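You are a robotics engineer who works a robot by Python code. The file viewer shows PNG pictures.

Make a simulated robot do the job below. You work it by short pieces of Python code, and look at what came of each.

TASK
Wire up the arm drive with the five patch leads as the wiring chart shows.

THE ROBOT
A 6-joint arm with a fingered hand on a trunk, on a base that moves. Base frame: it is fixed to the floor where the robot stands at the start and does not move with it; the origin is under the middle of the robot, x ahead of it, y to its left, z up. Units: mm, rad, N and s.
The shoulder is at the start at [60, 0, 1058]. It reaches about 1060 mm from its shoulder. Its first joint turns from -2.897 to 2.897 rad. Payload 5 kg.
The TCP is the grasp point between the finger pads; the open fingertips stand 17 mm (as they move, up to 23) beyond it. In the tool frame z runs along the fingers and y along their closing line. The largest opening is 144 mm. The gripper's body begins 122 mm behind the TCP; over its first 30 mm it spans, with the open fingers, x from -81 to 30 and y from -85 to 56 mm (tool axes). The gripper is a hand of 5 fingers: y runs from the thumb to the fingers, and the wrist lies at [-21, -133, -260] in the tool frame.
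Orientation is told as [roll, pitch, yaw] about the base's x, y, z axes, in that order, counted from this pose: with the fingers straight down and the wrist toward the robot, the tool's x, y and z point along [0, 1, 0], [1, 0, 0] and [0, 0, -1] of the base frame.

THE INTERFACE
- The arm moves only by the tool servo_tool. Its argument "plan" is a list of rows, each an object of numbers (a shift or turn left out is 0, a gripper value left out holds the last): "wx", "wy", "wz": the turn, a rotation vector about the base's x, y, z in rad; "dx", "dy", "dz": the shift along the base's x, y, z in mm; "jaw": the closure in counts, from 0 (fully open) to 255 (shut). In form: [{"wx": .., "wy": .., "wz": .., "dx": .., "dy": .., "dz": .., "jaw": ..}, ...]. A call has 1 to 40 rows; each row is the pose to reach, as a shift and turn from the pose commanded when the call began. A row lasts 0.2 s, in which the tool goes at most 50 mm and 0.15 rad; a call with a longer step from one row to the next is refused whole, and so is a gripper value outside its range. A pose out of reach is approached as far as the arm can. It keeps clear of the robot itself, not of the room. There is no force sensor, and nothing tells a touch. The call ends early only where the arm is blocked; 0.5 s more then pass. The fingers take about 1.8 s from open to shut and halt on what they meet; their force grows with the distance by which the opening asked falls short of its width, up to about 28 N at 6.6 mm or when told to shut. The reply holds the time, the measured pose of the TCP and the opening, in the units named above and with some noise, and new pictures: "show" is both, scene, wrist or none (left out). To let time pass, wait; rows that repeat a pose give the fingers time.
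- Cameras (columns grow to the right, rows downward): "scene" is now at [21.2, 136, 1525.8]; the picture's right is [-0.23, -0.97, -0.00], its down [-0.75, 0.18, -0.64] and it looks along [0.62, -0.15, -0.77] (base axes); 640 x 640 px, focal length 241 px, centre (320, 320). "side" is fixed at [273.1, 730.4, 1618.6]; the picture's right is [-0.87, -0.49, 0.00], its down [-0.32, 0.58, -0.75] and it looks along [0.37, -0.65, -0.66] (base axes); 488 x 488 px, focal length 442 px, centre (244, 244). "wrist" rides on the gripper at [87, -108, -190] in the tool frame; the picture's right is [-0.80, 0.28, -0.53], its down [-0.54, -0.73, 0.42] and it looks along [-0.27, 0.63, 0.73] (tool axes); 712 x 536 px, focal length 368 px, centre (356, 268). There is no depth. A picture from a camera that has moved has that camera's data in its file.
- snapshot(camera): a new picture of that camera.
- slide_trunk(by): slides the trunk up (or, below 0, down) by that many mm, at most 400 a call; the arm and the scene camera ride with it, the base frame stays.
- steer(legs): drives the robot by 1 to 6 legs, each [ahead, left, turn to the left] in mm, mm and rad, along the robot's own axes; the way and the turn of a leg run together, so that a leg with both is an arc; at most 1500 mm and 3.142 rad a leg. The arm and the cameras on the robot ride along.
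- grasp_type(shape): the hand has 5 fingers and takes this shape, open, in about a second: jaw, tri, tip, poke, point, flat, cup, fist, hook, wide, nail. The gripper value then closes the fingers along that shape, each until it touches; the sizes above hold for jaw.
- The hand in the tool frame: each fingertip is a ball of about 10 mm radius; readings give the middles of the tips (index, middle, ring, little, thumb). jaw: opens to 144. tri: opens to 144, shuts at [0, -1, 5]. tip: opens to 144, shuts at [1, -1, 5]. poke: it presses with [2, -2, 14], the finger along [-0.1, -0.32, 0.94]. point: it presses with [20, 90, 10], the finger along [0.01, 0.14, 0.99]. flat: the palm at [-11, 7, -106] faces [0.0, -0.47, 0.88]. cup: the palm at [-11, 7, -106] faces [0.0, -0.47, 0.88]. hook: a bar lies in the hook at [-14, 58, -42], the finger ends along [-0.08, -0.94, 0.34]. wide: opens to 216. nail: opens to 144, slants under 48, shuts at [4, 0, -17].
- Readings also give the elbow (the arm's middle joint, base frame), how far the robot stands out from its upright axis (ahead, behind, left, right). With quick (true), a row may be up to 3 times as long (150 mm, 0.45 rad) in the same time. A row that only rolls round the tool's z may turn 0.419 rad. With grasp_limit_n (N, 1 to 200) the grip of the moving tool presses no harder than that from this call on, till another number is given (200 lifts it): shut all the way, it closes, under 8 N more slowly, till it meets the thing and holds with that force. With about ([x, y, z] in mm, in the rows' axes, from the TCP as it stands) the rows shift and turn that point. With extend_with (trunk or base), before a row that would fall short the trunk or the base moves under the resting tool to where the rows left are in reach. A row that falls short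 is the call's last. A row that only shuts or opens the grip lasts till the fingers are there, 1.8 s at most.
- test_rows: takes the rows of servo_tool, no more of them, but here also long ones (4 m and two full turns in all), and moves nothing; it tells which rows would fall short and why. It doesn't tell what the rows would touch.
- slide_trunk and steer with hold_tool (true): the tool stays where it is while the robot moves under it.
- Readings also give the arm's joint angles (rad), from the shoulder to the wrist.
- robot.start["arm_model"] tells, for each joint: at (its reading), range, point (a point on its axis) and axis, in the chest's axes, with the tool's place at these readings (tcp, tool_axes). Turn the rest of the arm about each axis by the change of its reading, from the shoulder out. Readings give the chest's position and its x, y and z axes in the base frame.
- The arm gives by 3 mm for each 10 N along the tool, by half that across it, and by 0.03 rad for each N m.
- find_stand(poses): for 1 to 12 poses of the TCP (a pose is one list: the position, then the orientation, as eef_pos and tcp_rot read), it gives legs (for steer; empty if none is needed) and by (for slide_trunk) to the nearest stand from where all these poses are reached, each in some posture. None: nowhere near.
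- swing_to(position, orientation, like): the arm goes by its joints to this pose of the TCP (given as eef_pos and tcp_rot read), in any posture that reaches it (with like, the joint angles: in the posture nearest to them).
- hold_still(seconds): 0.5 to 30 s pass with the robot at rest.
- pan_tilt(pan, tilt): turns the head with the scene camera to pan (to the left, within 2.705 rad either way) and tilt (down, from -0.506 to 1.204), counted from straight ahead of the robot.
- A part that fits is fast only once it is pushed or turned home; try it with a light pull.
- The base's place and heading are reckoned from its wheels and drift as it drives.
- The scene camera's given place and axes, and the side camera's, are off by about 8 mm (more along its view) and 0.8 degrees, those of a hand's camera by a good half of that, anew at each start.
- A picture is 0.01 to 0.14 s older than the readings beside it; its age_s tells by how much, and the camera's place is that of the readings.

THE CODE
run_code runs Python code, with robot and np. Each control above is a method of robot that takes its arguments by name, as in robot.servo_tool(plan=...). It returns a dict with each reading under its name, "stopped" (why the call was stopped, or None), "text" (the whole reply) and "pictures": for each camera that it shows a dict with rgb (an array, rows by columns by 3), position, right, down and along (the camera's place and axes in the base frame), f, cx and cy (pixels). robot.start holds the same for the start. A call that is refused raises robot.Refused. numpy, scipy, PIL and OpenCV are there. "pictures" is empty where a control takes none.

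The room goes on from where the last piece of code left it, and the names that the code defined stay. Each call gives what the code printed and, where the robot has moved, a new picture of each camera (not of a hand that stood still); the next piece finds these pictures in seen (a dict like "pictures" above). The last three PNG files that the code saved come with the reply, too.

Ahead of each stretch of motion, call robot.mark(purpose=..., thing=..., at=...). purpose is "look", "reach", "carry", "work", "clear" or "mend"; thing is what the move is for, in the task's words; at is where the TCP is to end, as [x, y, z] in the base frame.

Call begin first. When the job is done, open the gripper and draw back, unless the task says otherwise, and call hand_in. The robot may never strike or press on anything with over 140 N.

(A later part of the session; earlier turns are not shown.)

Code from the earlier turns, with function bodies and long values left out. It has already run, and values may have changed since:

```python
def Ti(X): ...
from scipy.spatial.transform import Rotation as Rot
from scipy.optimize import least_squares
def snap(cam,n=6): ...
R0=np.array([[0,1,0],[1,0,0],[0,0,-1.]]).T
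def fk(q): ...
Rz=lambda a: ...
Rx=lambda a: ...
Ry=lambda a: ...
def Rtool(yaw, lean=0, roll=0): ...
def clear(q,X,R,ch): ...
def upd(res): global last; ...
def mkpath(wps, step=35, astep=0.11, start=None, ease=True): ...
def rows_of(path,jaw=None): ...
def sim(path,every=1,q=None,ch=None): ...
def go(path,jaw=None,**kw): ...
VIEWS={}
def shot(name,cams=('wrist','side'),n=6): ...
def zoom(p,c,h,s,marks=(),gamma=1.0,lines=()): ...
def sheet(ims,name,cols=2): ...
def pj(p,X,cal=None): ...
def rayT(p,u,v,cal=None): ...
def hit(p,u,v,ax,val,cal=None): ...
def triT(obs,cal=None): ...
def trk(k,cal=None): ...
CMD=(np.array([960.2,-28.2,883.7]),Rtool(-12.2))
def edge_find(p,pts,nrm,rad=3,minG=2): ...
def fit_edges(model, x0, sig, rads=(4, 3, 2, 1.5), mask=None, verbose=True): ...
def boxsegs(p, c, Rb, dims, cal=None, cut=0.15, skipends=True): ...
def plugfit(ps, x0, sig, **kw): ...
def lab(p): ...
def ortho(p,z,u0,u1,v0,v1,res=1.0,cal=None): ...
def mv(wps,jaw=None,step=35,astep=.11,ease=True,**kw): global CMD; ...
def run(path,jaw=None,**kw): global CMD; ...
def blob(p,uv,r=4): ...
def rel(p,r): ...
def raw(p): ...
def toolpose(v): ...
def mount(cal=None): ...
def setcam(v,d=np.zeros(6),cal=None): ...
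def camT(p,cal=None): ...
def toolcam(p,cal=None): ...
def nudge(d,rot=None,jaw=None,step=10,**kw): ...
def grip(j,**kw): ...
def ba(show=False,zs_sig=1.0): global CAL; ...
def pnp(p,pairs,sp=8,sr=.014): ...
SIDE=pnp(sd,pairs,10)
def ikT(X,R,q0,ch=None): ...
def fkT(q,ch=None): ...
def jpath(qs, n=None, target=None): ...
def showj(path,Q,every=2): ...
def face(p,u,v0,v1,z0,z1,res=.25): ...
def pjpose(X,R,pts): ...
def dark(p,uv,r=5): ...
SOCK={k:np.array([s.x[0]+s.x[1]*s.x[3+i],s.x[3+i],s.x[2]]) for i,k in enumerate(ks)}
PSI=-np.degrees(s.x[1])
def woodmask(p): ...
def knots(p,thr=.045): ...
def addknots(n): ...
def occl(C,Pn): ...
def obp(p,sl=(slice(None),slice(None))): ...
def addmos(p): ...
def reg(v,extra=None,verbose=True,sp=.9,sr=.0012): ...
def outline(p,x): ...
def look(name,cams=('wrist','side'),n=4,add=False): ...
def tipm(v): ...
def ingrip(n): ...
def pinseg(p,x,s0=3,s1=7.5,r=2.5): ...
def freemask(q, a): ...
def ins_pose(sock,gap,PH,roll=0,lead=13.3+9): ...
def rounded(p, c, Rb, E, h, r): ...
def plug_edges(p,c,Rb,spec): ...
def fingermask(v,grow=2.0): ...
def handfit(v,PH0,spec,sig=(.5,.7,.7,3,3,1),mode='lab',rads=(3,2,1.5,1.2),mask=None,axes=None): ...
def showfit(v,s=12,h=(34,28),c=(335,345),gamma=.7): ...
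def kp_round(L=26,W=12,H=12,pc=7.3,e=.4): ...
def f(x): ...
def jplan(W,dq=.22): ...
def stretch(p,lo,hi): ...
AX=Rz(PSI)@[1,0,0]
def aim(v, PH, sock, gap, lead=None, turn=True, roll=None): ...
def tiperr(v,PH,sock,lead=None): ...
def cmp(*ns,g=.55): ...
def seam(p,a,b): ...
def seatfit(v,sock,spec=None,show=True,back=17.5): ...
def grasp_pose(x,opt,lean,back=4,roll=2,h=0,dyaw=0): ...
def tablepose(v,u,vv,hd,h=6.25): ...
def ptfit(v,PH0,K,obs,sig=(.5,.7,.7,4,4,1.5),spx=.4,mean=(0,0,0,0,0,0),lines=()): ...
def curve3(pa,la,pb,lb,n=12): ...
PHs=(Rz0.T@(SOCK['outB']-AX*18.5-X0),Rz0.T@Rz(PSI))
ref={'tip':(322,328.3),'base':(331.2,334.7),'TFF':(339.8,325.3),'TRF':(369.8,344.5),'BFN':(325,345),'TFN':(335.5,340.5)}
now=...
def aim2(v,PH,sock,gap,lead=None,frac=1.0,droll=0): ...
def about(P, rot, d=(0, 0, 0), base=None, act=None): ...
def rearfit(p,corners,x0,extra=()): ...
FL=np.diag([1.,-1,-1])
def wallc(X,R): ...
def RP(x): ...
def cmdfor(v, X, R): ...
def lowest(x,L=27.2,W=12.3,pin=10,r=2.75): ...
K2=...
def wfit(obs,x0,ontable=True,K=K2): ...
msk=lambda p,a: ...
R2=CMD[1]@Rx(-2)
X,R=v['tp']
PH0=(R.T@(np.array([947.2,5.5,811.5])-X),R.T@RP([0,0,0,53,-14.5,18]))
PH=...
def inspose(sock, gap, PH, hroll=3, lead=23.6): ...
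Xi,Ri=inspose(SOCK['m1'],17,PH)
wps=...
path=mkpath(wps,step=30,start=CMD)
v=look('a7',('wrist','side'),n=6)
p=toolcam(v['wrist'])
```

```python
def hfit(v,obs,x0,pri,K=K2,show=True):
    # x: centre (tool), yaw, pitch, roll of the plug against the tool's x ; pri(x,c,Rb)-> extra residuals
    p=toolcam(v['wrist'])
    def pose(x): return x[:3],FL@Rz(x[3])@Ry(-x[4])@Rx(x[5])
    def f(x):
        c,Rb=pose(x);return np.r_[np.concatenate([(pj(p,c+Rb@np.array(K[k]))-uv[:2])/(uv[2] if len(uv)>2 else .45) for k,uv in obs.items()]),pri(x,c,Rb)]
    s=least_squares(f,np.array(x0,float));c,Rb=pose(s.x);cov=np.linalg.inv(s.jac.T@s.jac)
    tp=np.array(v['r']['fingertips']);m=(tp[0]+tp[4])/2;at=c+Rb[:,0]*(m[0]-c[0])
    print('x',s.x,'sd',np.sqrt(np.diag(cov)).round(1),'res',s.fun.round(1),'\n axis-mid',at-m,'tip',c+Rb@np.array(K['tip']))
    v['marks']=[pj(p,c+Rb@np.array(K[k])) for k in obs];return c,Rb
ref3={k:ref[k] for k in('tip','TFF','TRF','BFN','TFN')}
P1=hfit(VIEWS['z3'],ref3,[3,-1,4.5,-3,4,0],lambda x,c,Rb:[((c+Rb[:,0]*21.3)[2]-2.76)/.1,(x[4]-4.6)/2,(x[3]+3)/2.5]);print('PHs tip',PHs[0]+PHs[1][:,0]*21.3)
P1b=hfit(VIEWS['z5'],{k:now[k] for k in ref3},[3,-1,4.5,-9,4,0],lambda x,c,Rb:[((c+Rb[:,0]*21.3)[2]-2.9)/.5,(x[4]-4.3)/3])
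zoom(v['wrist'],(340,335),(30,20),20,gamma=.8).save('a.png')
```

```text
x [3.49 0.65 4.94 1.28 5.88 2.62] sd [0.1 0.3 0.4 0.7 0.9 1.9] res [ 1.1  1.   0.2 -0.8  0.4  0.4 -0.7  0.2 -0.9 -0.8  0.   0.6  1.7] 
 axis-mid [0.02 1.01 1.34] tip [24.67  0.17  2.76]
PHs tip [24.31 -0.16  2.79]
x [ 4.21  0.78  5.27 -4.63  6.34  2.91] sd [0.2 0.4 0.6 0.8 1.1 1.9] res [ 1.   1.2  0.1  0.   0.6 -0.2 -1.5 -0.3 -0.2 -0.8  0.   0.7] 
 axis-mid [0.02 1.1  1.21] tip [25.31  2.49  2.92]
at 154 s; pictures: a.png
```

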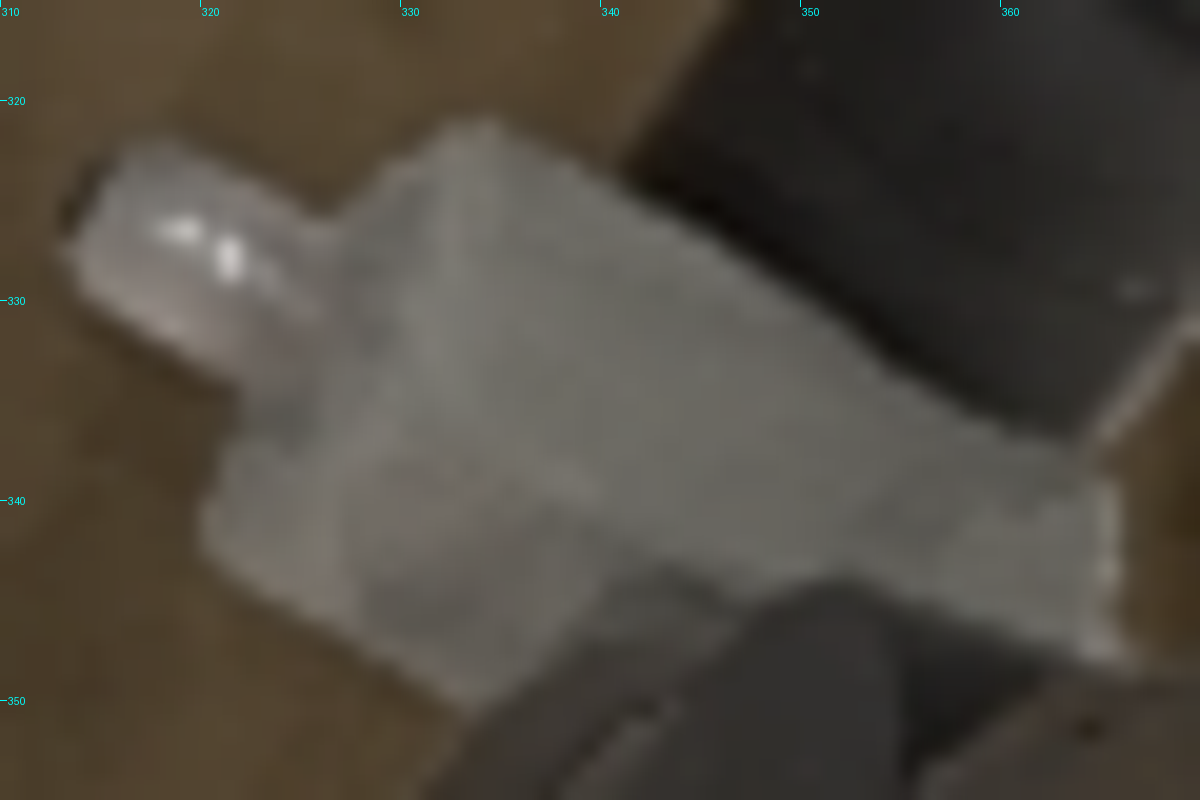

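```python
v=VIEWS['a7']
def ymid(v,off=1.05,sd=.4):
    tp=np.array(v['r']['fingertips']);m=(tp[0]+tp[4])/2
    return lambda x,c,Rb:((c+Rb[:,0]*(m[0]-c[0]))[1]-m[1]-off)/sd
ym=ymid(v)
obs={'tip':(316,325.8),'TFF':(333.6,321.6),'TFN':(330.3,336.3,.9),'BFN':(320.3,342.3),'TRF':(365.4,339.3)}
PH=hfit(v,obs,[6,1,5,3,3,8],lambda x,c,Rb:[ym(x,c,Rb),(x[4]-4.5)/3,(x[2]-5.5)/1.5])
print(tiperr(v,PH,SOCK['m1'],21.3),v['tp'][1]@PH[1][:,0])
x1=np.array([792.5,-123.6,842,0.5,0,0,27.2,12.4,12.4])
sheet([zoom(v['wrist'],(340,335),(30,20),14,gamma=.8,marks=v['marks']),zoom(v['wrist'],(275,505),(45,30),9.3,gamma=.8,lines=outline(v['wrist'],x1))],'a.png')
```

```text
x [7.75 1.16 4.52 3.49 3.57 5.38] sd [0.4 0.4 0.7 1.  1.4 2.7] res [ 1.   0.6  0.2 -1.  -0.6  0.  -1.   0.5  0.1  0.2  0.4 -0.3 -0.7] 
 axis-mid [ 0.02  1.22 -0.11] tip [28.97 -0.13  3.19]
[-17.93  -3.58   1.38] [ 1.   -0.05  0.02]
at 154 s; pictures: a.png
```

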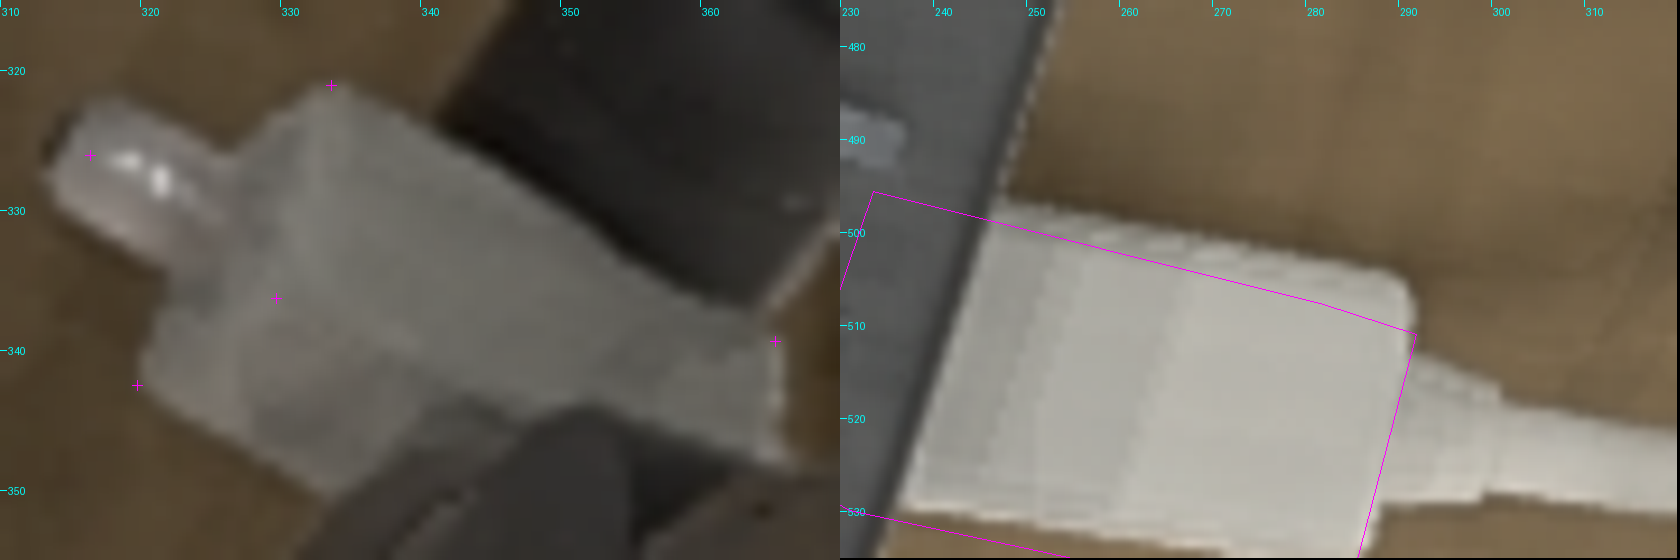

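```python
for k,vv in VIEWS.items():
    if 'wrist' not in vv: continue
    p=vv['wrist'];C,M=camT(p)
    if C[0]<835:
        vis={s:pj(p,X).round().tolist() for s,X in SOCK.items() if (X-C)@M[:,2]>0 and 0<pj(p,X)[0]<712 and 0<pj(p,X)[1]<536}
        print(k,C.round(),vis)
```

```text
P0 [ 186. -317. 1319.] {'m2': [277.0, 113.0], 'm1': [216.0, 77.0], 'outB': [158.0, 42.0], 'outA': [133.0, 27.0], 'inB': [107.0, 12.0]}
P1 [ 185. -318. 1438.] {'m2': [256.0, 153.0], 'm1': [201.0, 123.0], 'outB': [149.0, 96.0], 'outA': [127.0, 84.0], 'elbow': [5.0, 19.0], 'inB': [104.0, 72.0], 'inA': [80.0, 59.0], 'power': [54.0, 45.0]}
P2 [ 545. -423. 1440.] {'m2': [166.0, 278.0], 'm1': [91.0, 235.0], 'outB': [22.0, 195.0]}
P3 [ 540. -419. 1448.] {'m2': [169.0, 280.0], 'm1': [95.0, 239.0], 'outB': [27.0, 201.0]}
b1 [ 793.  -52. 1328.] {'m2': [347.0, 517.0], 'm1': [260.0, 498.0], 'outB': [173.0, 479.0], 'outA': [134.0, 471.0], 'inB': [92.0, 462.0], 'inA': [46.0, 452.0]}
b1t [ 793.  -52. 1329.] {'m2': [347.0, 517.0], 'm1': [260.0, 498.0], 'outB': [173.0, 479.0], 'outA': [134.0, 470.0], 'inB': [92.0, 461.0], 'inA': [46.0, 451.0]}
L1 [ 719. -145. 1049.] {'outB': [64.0, 398.0], 'outA': [119.0, 325.0], 'elbow': [265.0, 131.0], 'shoulder': [289.0, 99.0], 'inB': [162.0, 269.0], 'inA': [197.0, 222.0], 'power': [225.0, 184.0], 'psu': [318.0, 61.0]}
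L2 [ 668. -452. 1077.] {'m2': [236.0, 339.0], 'm1': [295.0, 232.0], 'outB': [329.0, 171.0], 'outA': [339.0, 152.0], 'elbow': [377.0, 83.0], 'shoulder': [385.0, 69.0], 'inB': [349.0, 135.0], 'inA': [357.0, 119.0], 'power': [365.0, 105.0], 'psu': [396.0, 50.0]}
D1 [ 668. -453. 1077.] {'m2': [236.0, 339.0], 'm1': [295.0, 232.0], 'outB': [329.0, 171.0], 'outA': [339.0, 152.0], 'elbow': [378.0, 84.0], 'shoulder': [386.0, 69.0], 'inB': [349.0, 135.0], 'inA': [358.0, 120.0], 'power': [365.0, 106.0], 'psu': [396.0, 50.0]}
w1 [ 829. -225. 1007.] {}
w2 [ 827. -228. 1003.] {}
w3 [ 827. -228. 1004.] {}
w4 [ 827. -228. 1003.] {}
w5 [ 835. -231. 1011.] {}
at 154 s; pictures: none, as the robot has not moved
```

```python
ims=[]
for k,s in [('L1','outB'),('L1','outA'),('L1','inB'),('L2','m2'),('L2','m1'),('b1','m1'),('b1','outB'),('b1','outA'),('L1','power')]:
    p=VIEWS[k]['wrist'];X=SOCK[s]
    ims.append(zoom(p,pj(p,X),(24,20),11,gamma=.5,marks=[pj(p,X),pj(p,X-AX*5)]))
sheet(ims,'a.png',cols=3)
```

```text
at 154 s; pictures: a.png
```

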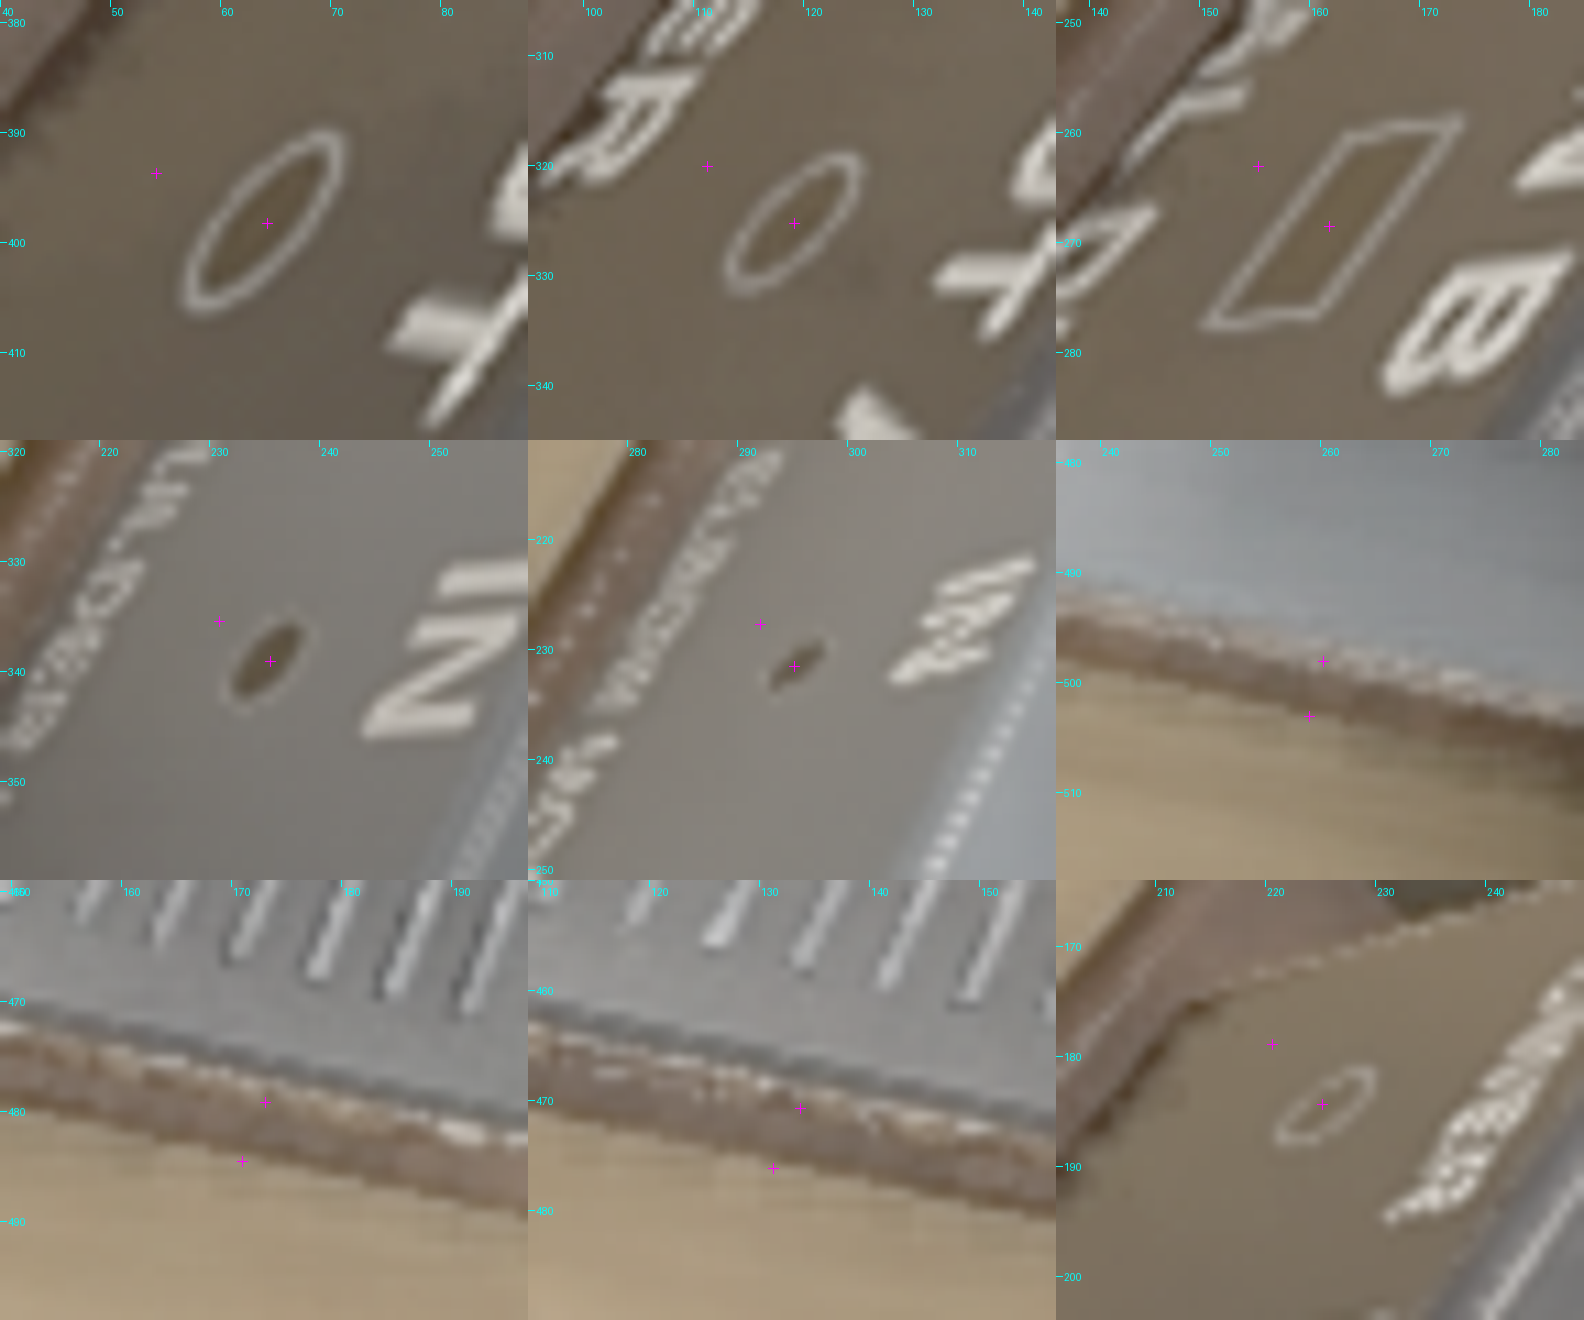

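```python
ps=snap('side',16);ps['CM']=SIDE
S_=SOCK['outB'];x1=np.array([792.5,-125,842,5,0,0,27.2,12.4,12.4])
sheet([zoom(ps,pj(ps,S_),(18,14),24,gamma=.6),zoom(ps,pj(ps,S_),(18,14),24,gamma=.6,marks=[pj(ps,SOCK[s]) for s in('outB','outA','inB')],lines=outline(ps,x1))],'a.png')
print(pj(ps,S_),pj(ps,S_-AX*5))
print({k:camT(vv['wrist'])[0].round().tolist() for k,vv in VIEWS.items() if 'wrist' in vv})
```

```text
[194.97 239.63] [196.72 240.02]
{'P0': [186.0, -317.0, 1319.0], 'P1': [185.0, -318.0, 1438.0], 'P2': [545.0, -423.0, 1440.0], 'P3': [540.0, -419.0, 1448.0], 'b1': [793.0, -52.0, 1328.0], 'b1t': [793.0, -52.0, 1329.0], 'b2': [870.0, 84.0, 1082.0], 'b3': [887.0, 90.0, 1022.0], 'b4': [890.0, 87.0, 1023.0], 'b5': [895.0, 82.0, 1014.0], 'b6': [889.0, 87.0, 1013.0], 'b7': [889.0, 87.0, 1013.0], 'b8': [885.0, 92.0, 1020.0], 'b9': [885.0, 92.0, 1047.0], 'L1': [719.0, -145.0, 1049.0], 'L2': [668.0, -452.0, 1077.0], 'D1': [668.0, -453.0, 1077.0], 'w1': [829.0, -225.0, 1007.0], 'w2': [827.0, -228.0, 1003.0], 'w3': [827.0, -228.0, 1004.0], 'w4': [827.0, -228.0, 1003.0], 'w5': [835.0, -231.0, 1011.0], 'w6': [902.0, -17.0, 1037.0], 'w7': [890.0, -16.0, 1036.0], 'w8': [903.0, -7.0, 1032.0], 'w9': [909.0, -8.0, 1032.0], 'w10': [915.0, -9.0, 1032.0], 'w11': [913.0, -8.0, 1032.0], 'w12': [912.0, -8.0, 1032.0], 'w13': [911.0, -8.0, 1033.0], 'w14': [911.0, -8.0, 1032.0], 'w15': [864.0, -3.0, 1090.0], 'w16': [894.0, -3.0, 1032.0], 'w17': [897.0, -4.0, 1031.0], 'w18': [907.0, -33.0, 1130.0], 'x1': [1070.0, -128.0, 1020.0], 'x2': [1072.0, -129.0, 1016.0], 'x3': [885.0, -129.0, 1052.0], 'x4': [878.0, -110.0, 1050.0], 'x5': [884.0, -110.0, 1051.0], 'y1': [889.0, -3.0, 1035.0], 'z0': [889.0, -2.0, 1035.0], 'z1': [888.0, -2.0, 1035.0], 'z2': [885.0, -2.0, 1035.0], 'z3': [919.0, -78.0, 1580.0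], 'z4': [912.0, 89.0, 1308.0], 'z5': [869.0, -4.0, 1035.0], 'z5b': [866.0, -11.0, 1028.0], 'z6': [865.0, -11.0, 1046.0], 'z7': [872.0, -12.0, 1046.0], 'z8': [885.0, -16.0, 1045.0], 'z9': [887.0, -17.0, 1044.0], 'z10': [888.0, -18.0, 1044.0], 'z11': [885.0, -17.0, 1045.0], 'a1': [1052.0, 67.0, 1074.0], 'a2': [1069.0, 66.0, 1002.0], 'a3': [968.0, 168.0, 1008.0], 'a4': [952.0, 186.0, 981.0], 'a5': [947.0, 188.0, 977.0], 'a6': [945.0, 189.0, 977.0], 'a7': [876.0, -133.0, 1047.0]}
at 154 s; pictures: a.png
```

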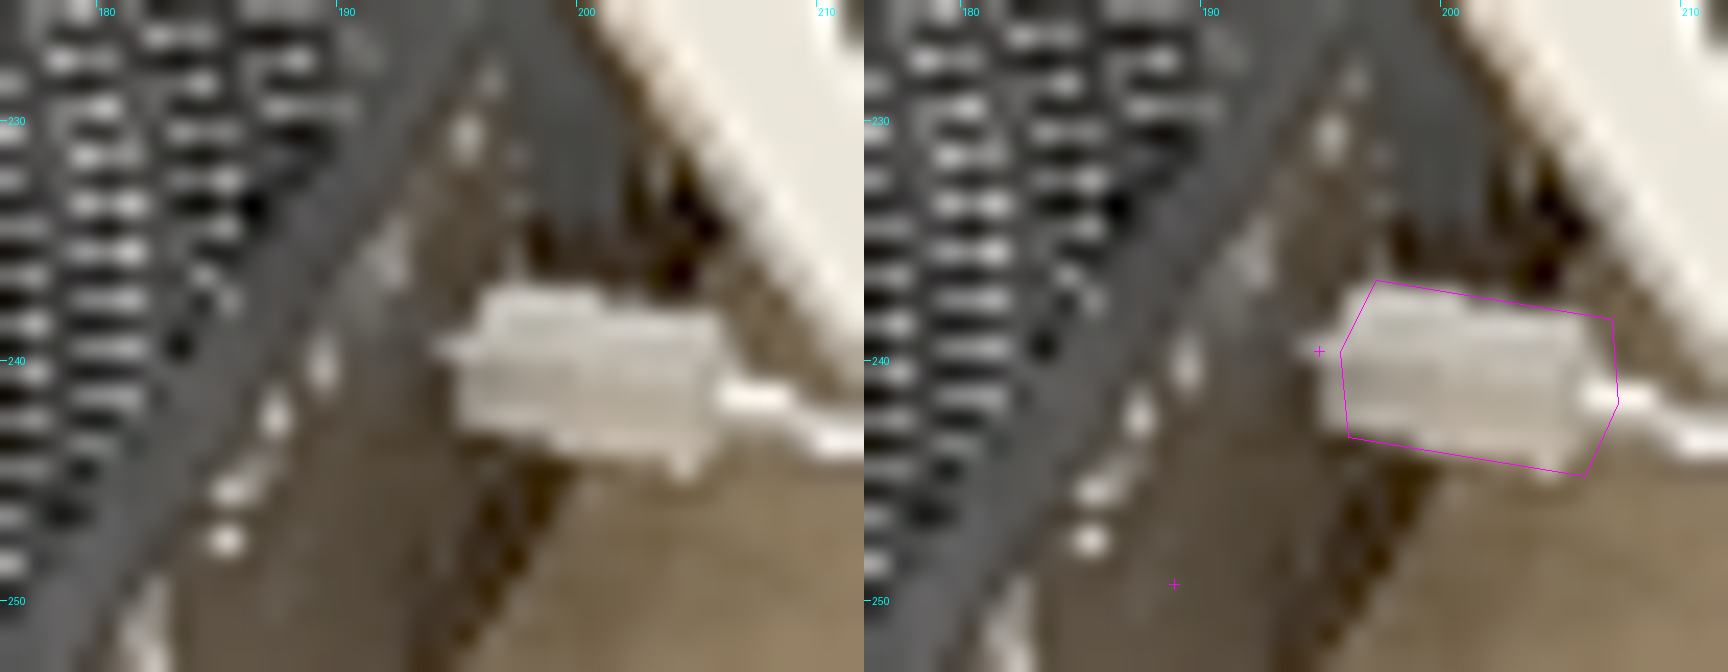

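```python
v=VIEWS['a7'];PH=(PH[0]+[0,-.3,0],PH[1]);S_=SOCK['m1']
tg=aim2(v,PH,S_,4,frac=.7)
mv([tg],step=5,astep=.05)
v=look('a8',('wrist',),n=6);print(tiperr(v,PH,S_),v['tp'][0]-CMD[0])
sheet([zoom(VIEWS[n]['wrist'],(340,340),(32,24),13,gamma=.6,marks=VIEWS['a7']['marks']) for n in('a8','a7')],'a.png')
```

```text
tip now [-15.6   -3.39   1.43] axis [ 1.   -0.05  0.02] move [11.57  2.08 -1.07] [-0.01  0.68  2.36]
t 155.4 stop None X [ 778.1 -222.2  847.2] rpy [ -3.2   2.5 -94. ] w 6.7 tips [0.8, 15.2, 6.0] [1.9, -12.8, 3.9] q [-0.103, 0.513, 0.0, 2.176, -1.096, 0.962, 2.178] chestz 1176.9
   err [ 2.3  0.7 -0.2] [-0.32 -0.36  0.08]
reg d [-1.34  0.81 -0.16] [-0.05 -0.06  0.01] sd [0.05 0.08 0.12] ncc 0.87 n 19097 TCP [ 777.3  -221.95  847.39]
[-3.69  0.33  0.69] [ 1.54  1.   -0.04]
at 155 s; pictures: scene, wrist, side, a.png
```

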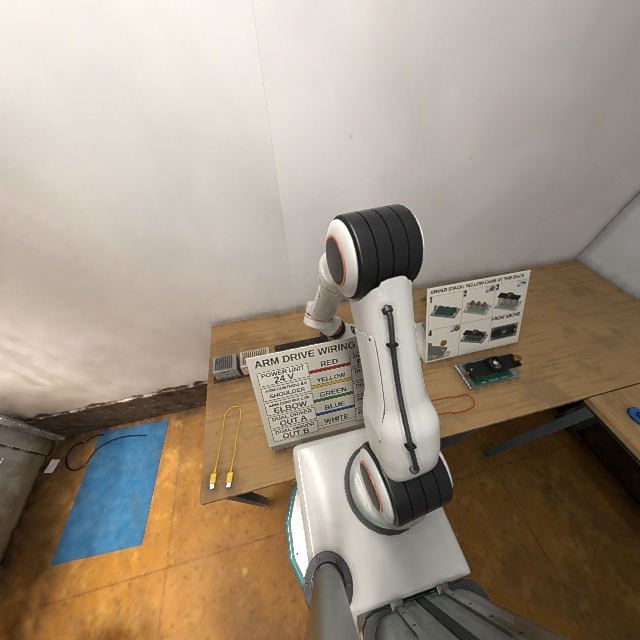

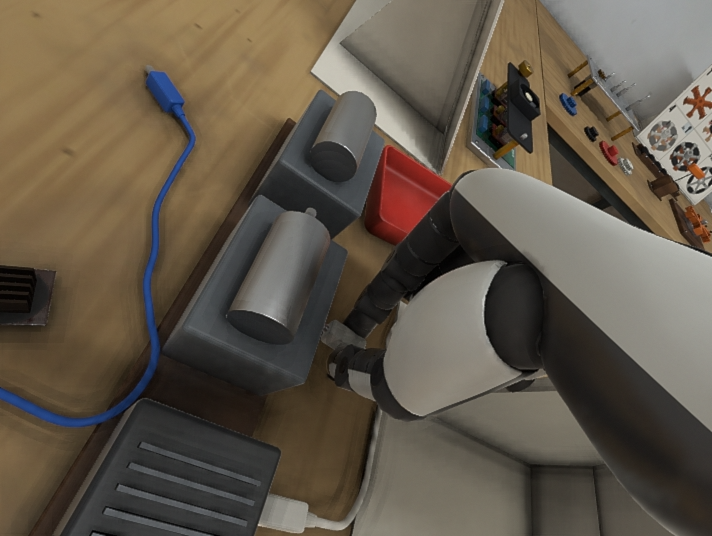

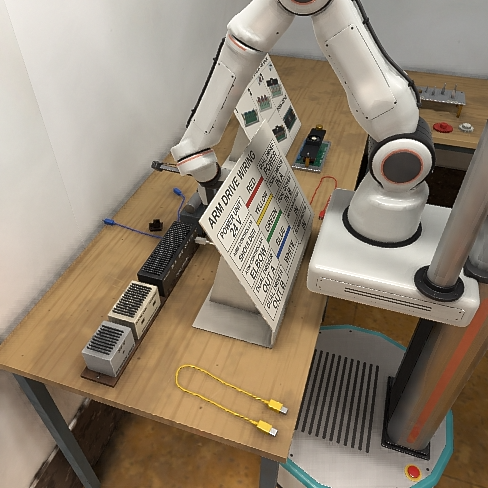

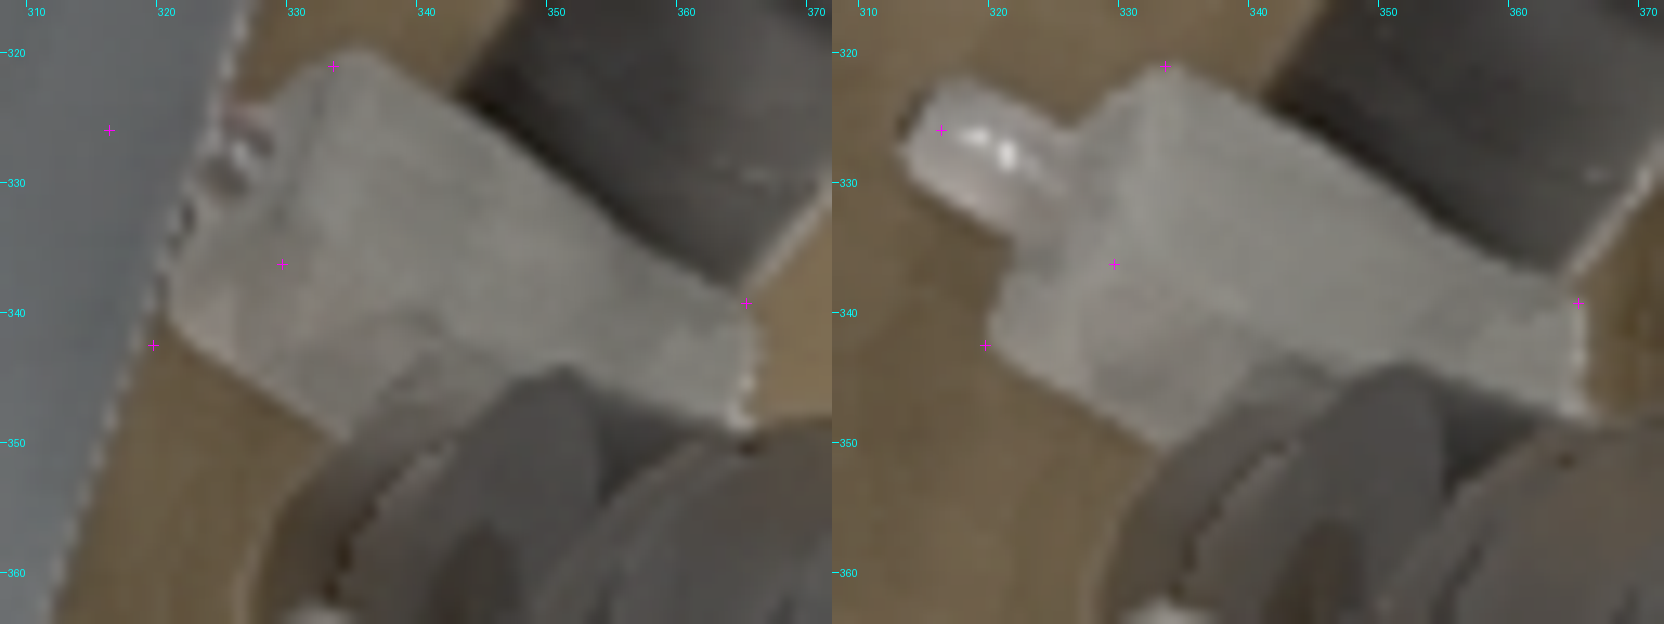

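```python
v=VIEWS['a8'];PHo=PH;ym=ymid(v,sd=.6)
obs={'TFF':(335.3,320.1),'TFN':(331.3,334.8,1.2),'BFN':(321.0,340.7),'TRF':(365.7,340.5)}
PH=hfit(v,obs,[7,1,5,0,3,8],lambda x,c,Rb:[ym(x,c,Rb),(x[4]-3.6)/1.5,(x[2]-4.52)/.4,(x[5]-5.4)/2])
PH=(PH[0]+[0,-.3,0],PH[1])
print(tiperr(v,PH,S_),v['tp'][1]@PH[1][:,0])
tg=aim2(v,PH,S_,-1.2,frac=.5)
```

```text
x [7.28 1.79 4.7  0.32 4.52 5.98] sd [0.2 0.3 0.4 0.9 1.1 1.7] res [ 0.4 -0.1 -0.4 -0.2 -0.8  0.2  0.9 -0.4 -0.7  0.6  0.4  0.3] 
 axis-mid [0.02 0.62 0.21] tip [28.51  1.67  3.02]
[-4.26 -1.57  0.84] [ 1.   -0.06  0.02]
tip now [-4.26 -1.57  0.84] axis [ 1.   -0.06  0.02] move [ 5.42  0.45 -0.46] [-0.01  0.71  2.14]
at 155 s; pictures: none, as the robot has not moved
```

```python
robot.mark(purpose='work',thing='white plug into ELBOW MOTOR IN',at=list(map(float,Ti(tg[0]+AX*4))))
a=aim2(v,PH,S_,2.3,frac=.5);b=(a[0]+AX*3.8,a[1])
run((CMD,[a,((a[0]+b[0])/2,a[1]),b]))
v=look('a9',('wrist',),n=6);print(tiperr(v,PH,S_),v['tp'][0]-CMD[0])
sheet([zoom(VIEWS[n]['wrist'],(340,340),(32,24),13,gamma=.6,marks=VIEWS['a8']['marks']) for n in('a9','a8')],'a.png')
```

```text
tip now [-4.26 -1.57  0.84] axis [ 1.   -0.06  0.02] move [ 1.92  0.42 -0.46] [-0.01  0.71  2.14]
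t 156.3 stop None X [ 782.7 -222.3  847.5] rpy [ -4.1   2.6 -91.9] w 6.7 tips [0.8, 15.2, 6.0] [1.9, -12.8, 3.9] q [-0.101, 0.52, 0.0, 2.162, -1.1, 0.962, 2.136] chestz 1176.9
   err [1.2 0.2 0.5] [-0.08 -0.23  0.05]
reg d [-1.12  1.31  0.5 ] [-0.1  -0.03  0.09] sd [0.05 0.08 0.12] ncc 0.88 n 19807 TCP [ 781.9  -221.3   847.13]
[0.37 0.25 0.07] [0.43 1.19 0.16]
at 156 s; pictures: scene, wrist, side, a.png
```

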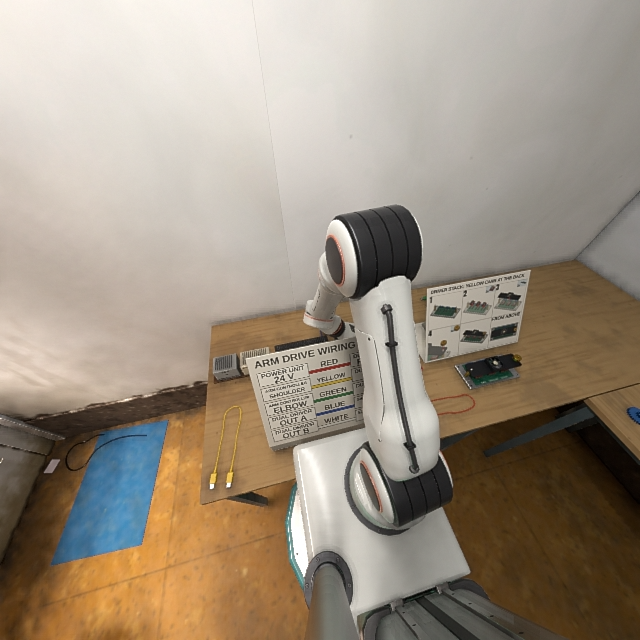

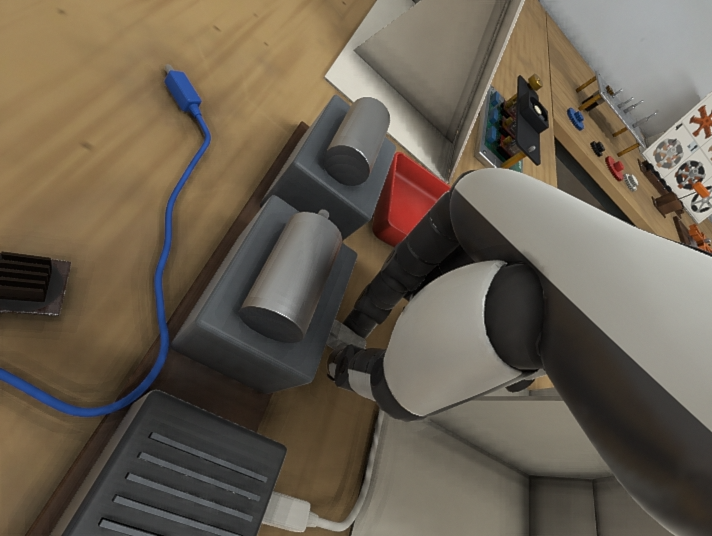

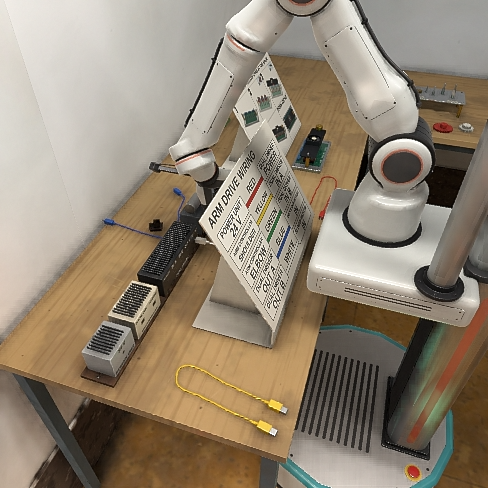

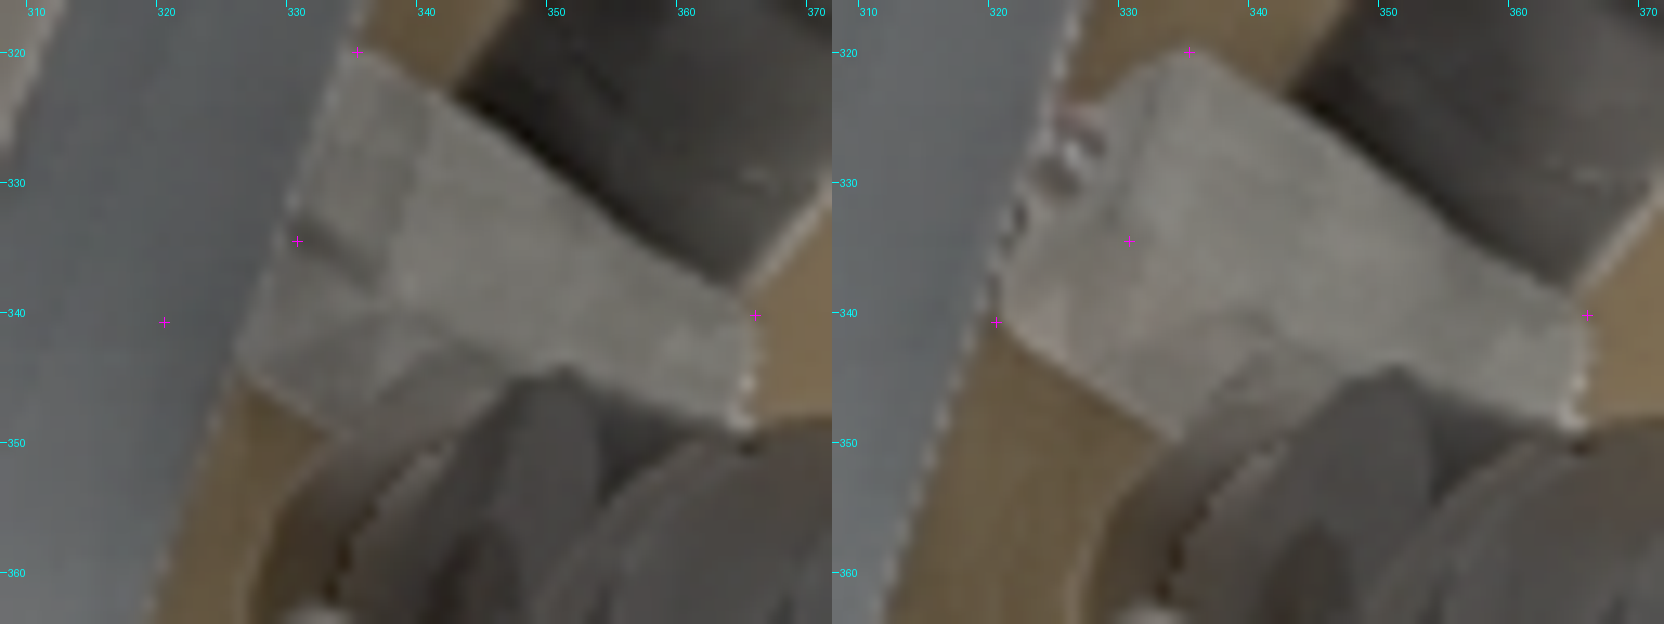

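```python
def step_in(name,d,lat=(0,0),lead=None):
    run((CMD,[(CMD[0]+AX*d+[0,lat[0],lat[1]],CMD[1])]))
    v=look(name,('wrist',),n=5);v['cmd']=CMD
    print('>>',name,'tip',tiperr(v,PH,S_,lead).round(2),'give',(v['tp'][0]-CMD[0]).round(2),np.degrees(Rot.from_matrix(v['tp'][1]@CMD[1].T).as_rotvec()).round(2));return v
step_in('a10',2.2);step_in('a11',2.2)
sheet([zoom(VIEWS[n]['wrist'],(345,338),(28,20),13,gamma=.6,marks=VIEWS['a8']['marks']) for n in('a10','a11')],'a.png')
```

```text
t 156.7 stop None X [ 785.6 -221.8  847.2] rpy [ -4.1   2.6 -91.9] w 6.7 tips [0.8, 15.2, 6.0] [1.5, -14.0, 3.6] q [-0.101, 0.522, 0.0, 2.159, -1.1, 0.963, 2.131] chestz 1176.9
   err [1.9 0.7 0.2] [-0.08 -0.23  0.05]
reg d [-1.31  1.74  0.54] [-0.04 -0.06  0.06] sd [0.05 0.08 0.11] ncc 0.88 n 20171 TCP [ 783.44 -220.8   847.47]
>> a10 tip [1.9  0.76 0.41] give [-0.23  1.67  0.51] [-0.1  -0.23  0.14]
t 157.5 stop None X [ 785.2 -222.5  847.2] rpy [ -4.1   2.6 -91.9] w 6.2 tips [0.5, 14.2, 6.4] [0.0, -13.7, 5.2] q [-0.098, 0.525, 0.0, 2.152, -1.1, 0.965, 2.128] chestz 1176.9
   err [-0.7 -0.1  0.2] [-0.08 -0.23  0.05]
reg d [-0.69  1.38  0.48] [-0.03 -0.05  0.05] sd [0.05 0.07 0.11] ncc 0.88 n 20253 TCP [ 784.96 -222.11  847.01]
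>> a11 tip [ 3.43 -0.59 -0.06] give [-0.91  0.33  0.04] [-0.09 -0.22  0.07]
at 157 s; pictures: scene, wrist, side, a.png
```

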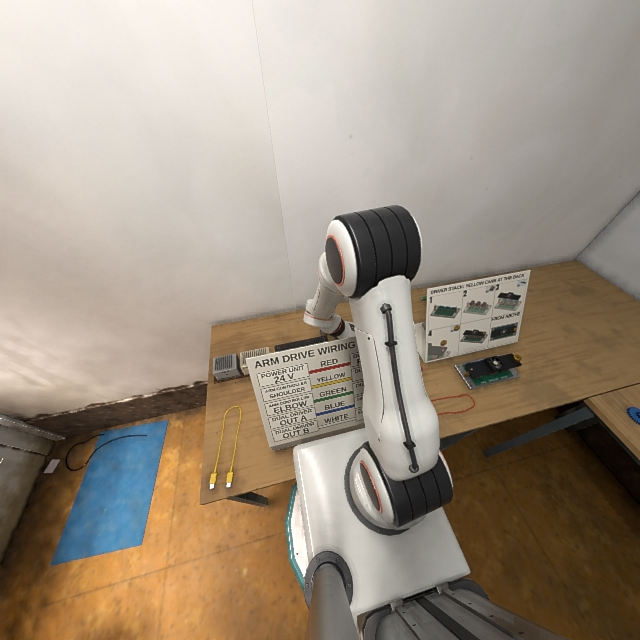

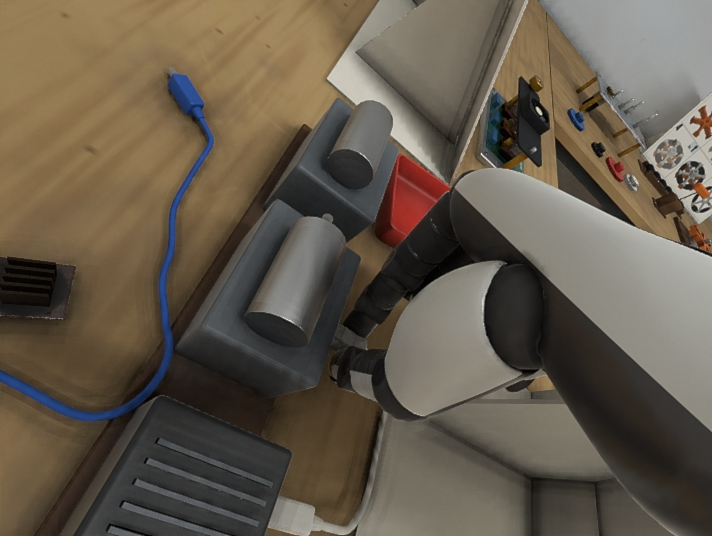

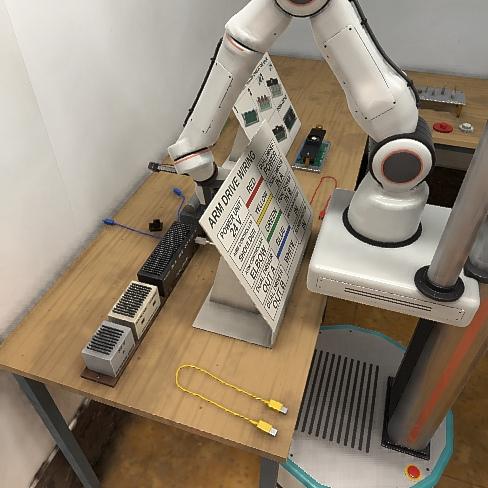

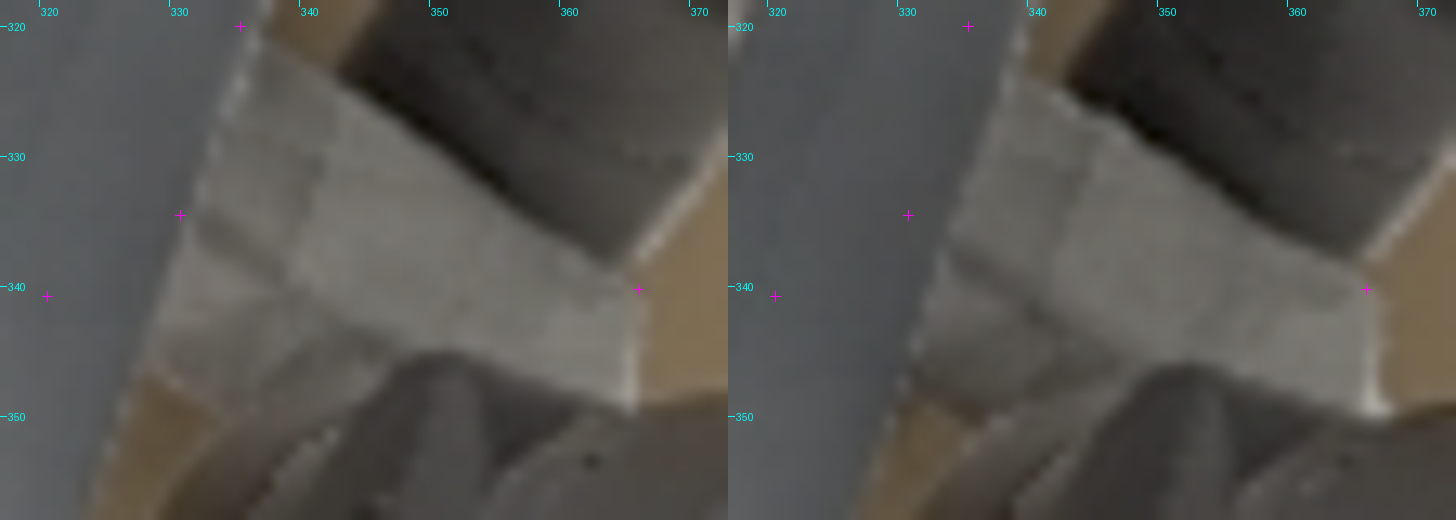

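```python
step_in('a12',2.0);step_in('a13',2.0)
sheet([zoom(VIEWS[n]['wrist'],(345,338),(28,20),13,gamma=.6,marks=VIEWS['a8']['marks']) for n in('a12','a13')],'a.png')
```

```text
t 158.0 stop None X [ 786.8 -222.5  846.4] rpy [ -4.2   2.6 -92. ] w 6.2 tips [0.5, 14.2, 6.4] [-0.5, -13.2, 4.1] q [-0.099, 0.529, 0.0, 2.149, -1.098, 0.969, 2.124] chestz 1176.9
   err [-1.1 -0.1 -0.6] [-0.08 -0.05 -0.06]
reg d [-0.6   1.31  0.9 ] [-0.05 -0.11  0.07] sd [0.05 0.07 0.11] ncc 0.87 n 20415 TCP [ 785.91 -221.8   847.1 ]
>> a12 tip [ 4.37 -0.31 -0.02] give [-1.96  0.63  0.13] [-0.12 -0.12  0.01]
t 158.6 stop None X [ 788.2 -222.8  845.8] rpy [ -4.4   2.6 -92.1] w 6.1 tips [0.5, 14.2, 6.4] [-1.5, -12.9, 3.6] q [-0.099, 0.532, 0.0, 2.142, -1.094, 0.972, 2.119] chestz 1176.9
   err [-1.7 -0.4 -1.2] [-0.07  0.06 -0.11]
reg d [-0.95  0.69  0.36] [-0.08 -0.09  0.03] sd [0.05 0.07 0.12] ncc 0.88 n 20592 TCP [ 787.3  -222.03  847.16]
>> a13 tip [ 5.75 -0.58  0.01] give [-2.57  0.38  0.19] [-0.11 -0.07 -0.06]
at 159 s; pictures: scene, wrist, side, a.png
```

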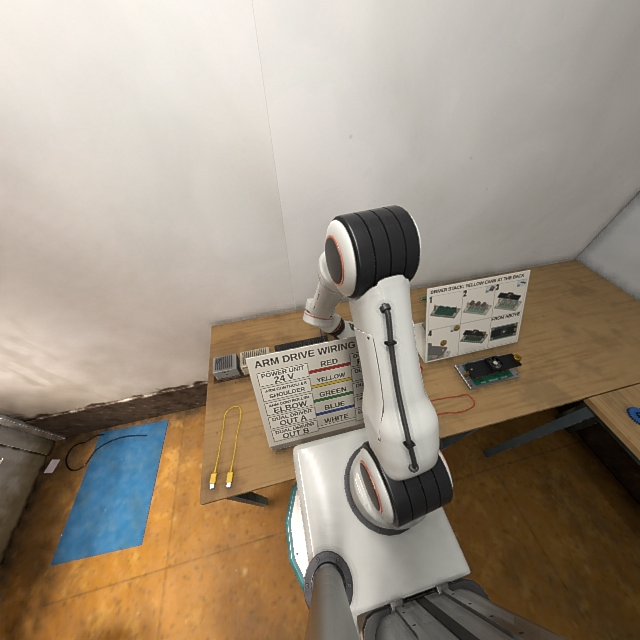

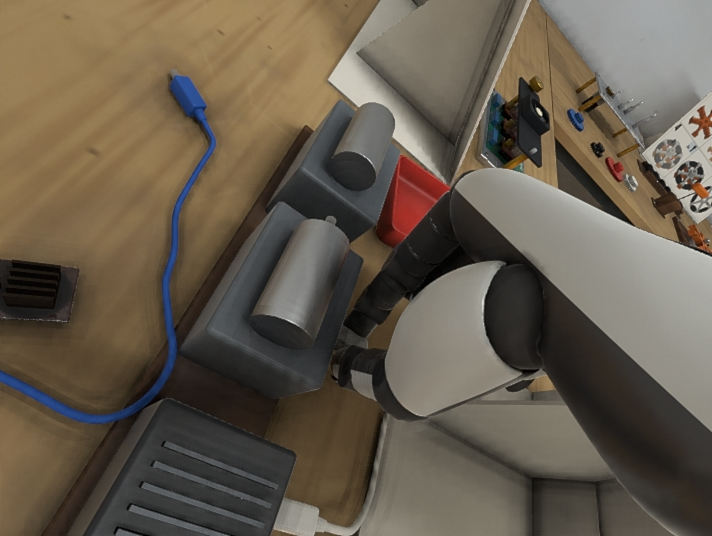

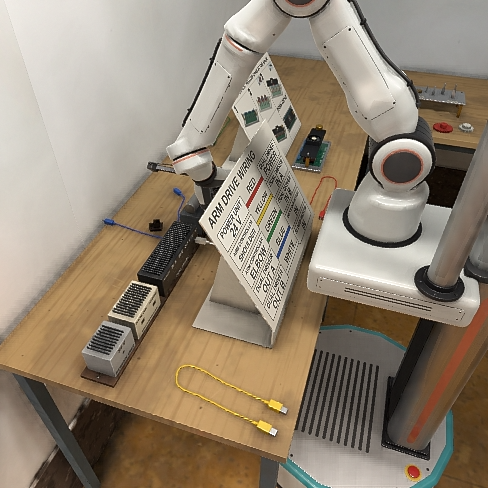

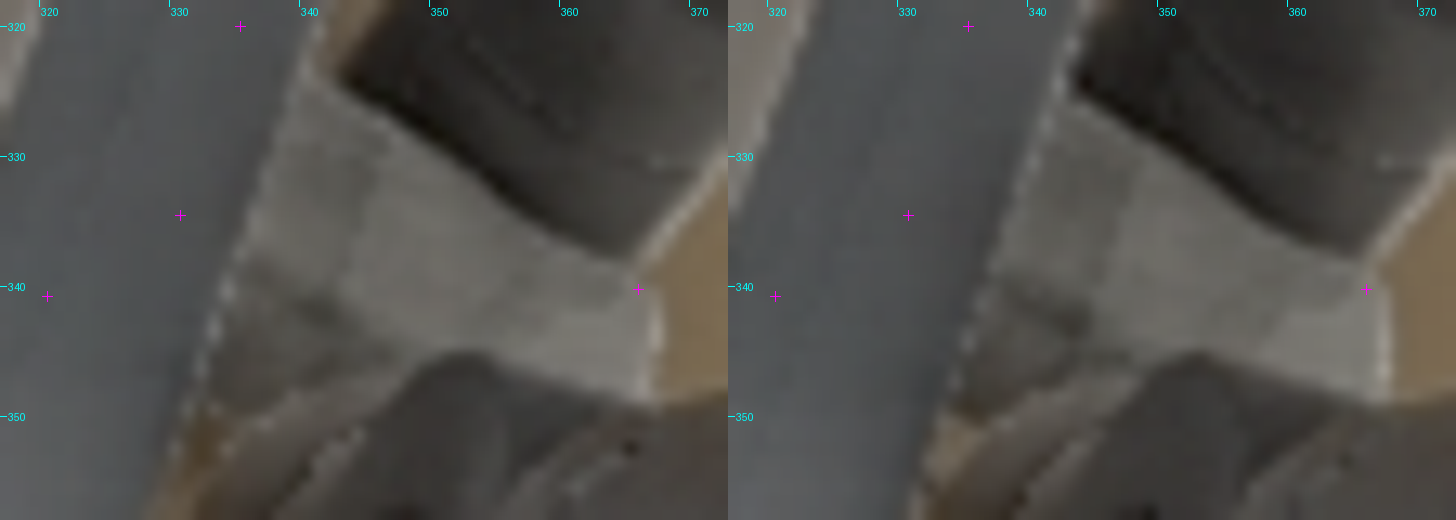

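```python
step_in('a14',2.0);step_in('a15',2.0)
sheet([zoom(VIEWS[n]['wrist'],(345,338),(28,20),13,gamma=.6,marks=VIEWS['a8']['marks']) for n in('a14','a15')],'a.png')
```

```text
t 159.3 stop None X [ 789.2 -222.5  846.5] rpy [ -4.4   2.6 -92.2] w 6.1 tips [0.5, 14.2, 6.4] [-1.5, -12.9, 3.6] q [-0.098, 0.536, 0.0, 2.135, -1.093, 0.976, 2.115] chestz 1177.7
   err [-2.6 -0.1 -0.5] [-0.07  0.06 -0.28]
reg d [-0.72  0.53  0.32] [-0.08 -0.07  0.08] sd [0.05 0.07 0.12] ncc 0.88 n 20668 TCP [ 788.44 -222.22  846.99]
>> a14 tip [ 6.87 -0.82 -0.21] give [-3.43  0.17  0.03] [-0.15  0.03 -0.16]
t 159.8 stop None X [ 790.2 -223.7  845.8] rpy [ -4.5   2.8 -92.2] w 6.0 tips [0.5, 14.2, 6.4] [-1.5, -12.9, 3.6] q [-0.096, 0.538, 0.0, 2.131, -1.093, 0.977, 2.112] chestz 1177.7
   err [-3.6 -1.3 -1.2] [ 0.1   0.17 -0.28]
reg d [-1.3   1.01  0.22] [-0.12 -0.07  0.12] sd [0.05 0.07 0.12] ncc 0.88 n 20669 TCP [ 788.88 -222.44  847.03]
>> a15 tip [ 7.31 -1.03 -0.2 ] give [-4.99 -0.07  0.07] [-0.12  0.09 -0.14]
at 160 s; pictures: scene, wrist, side, a.png
```

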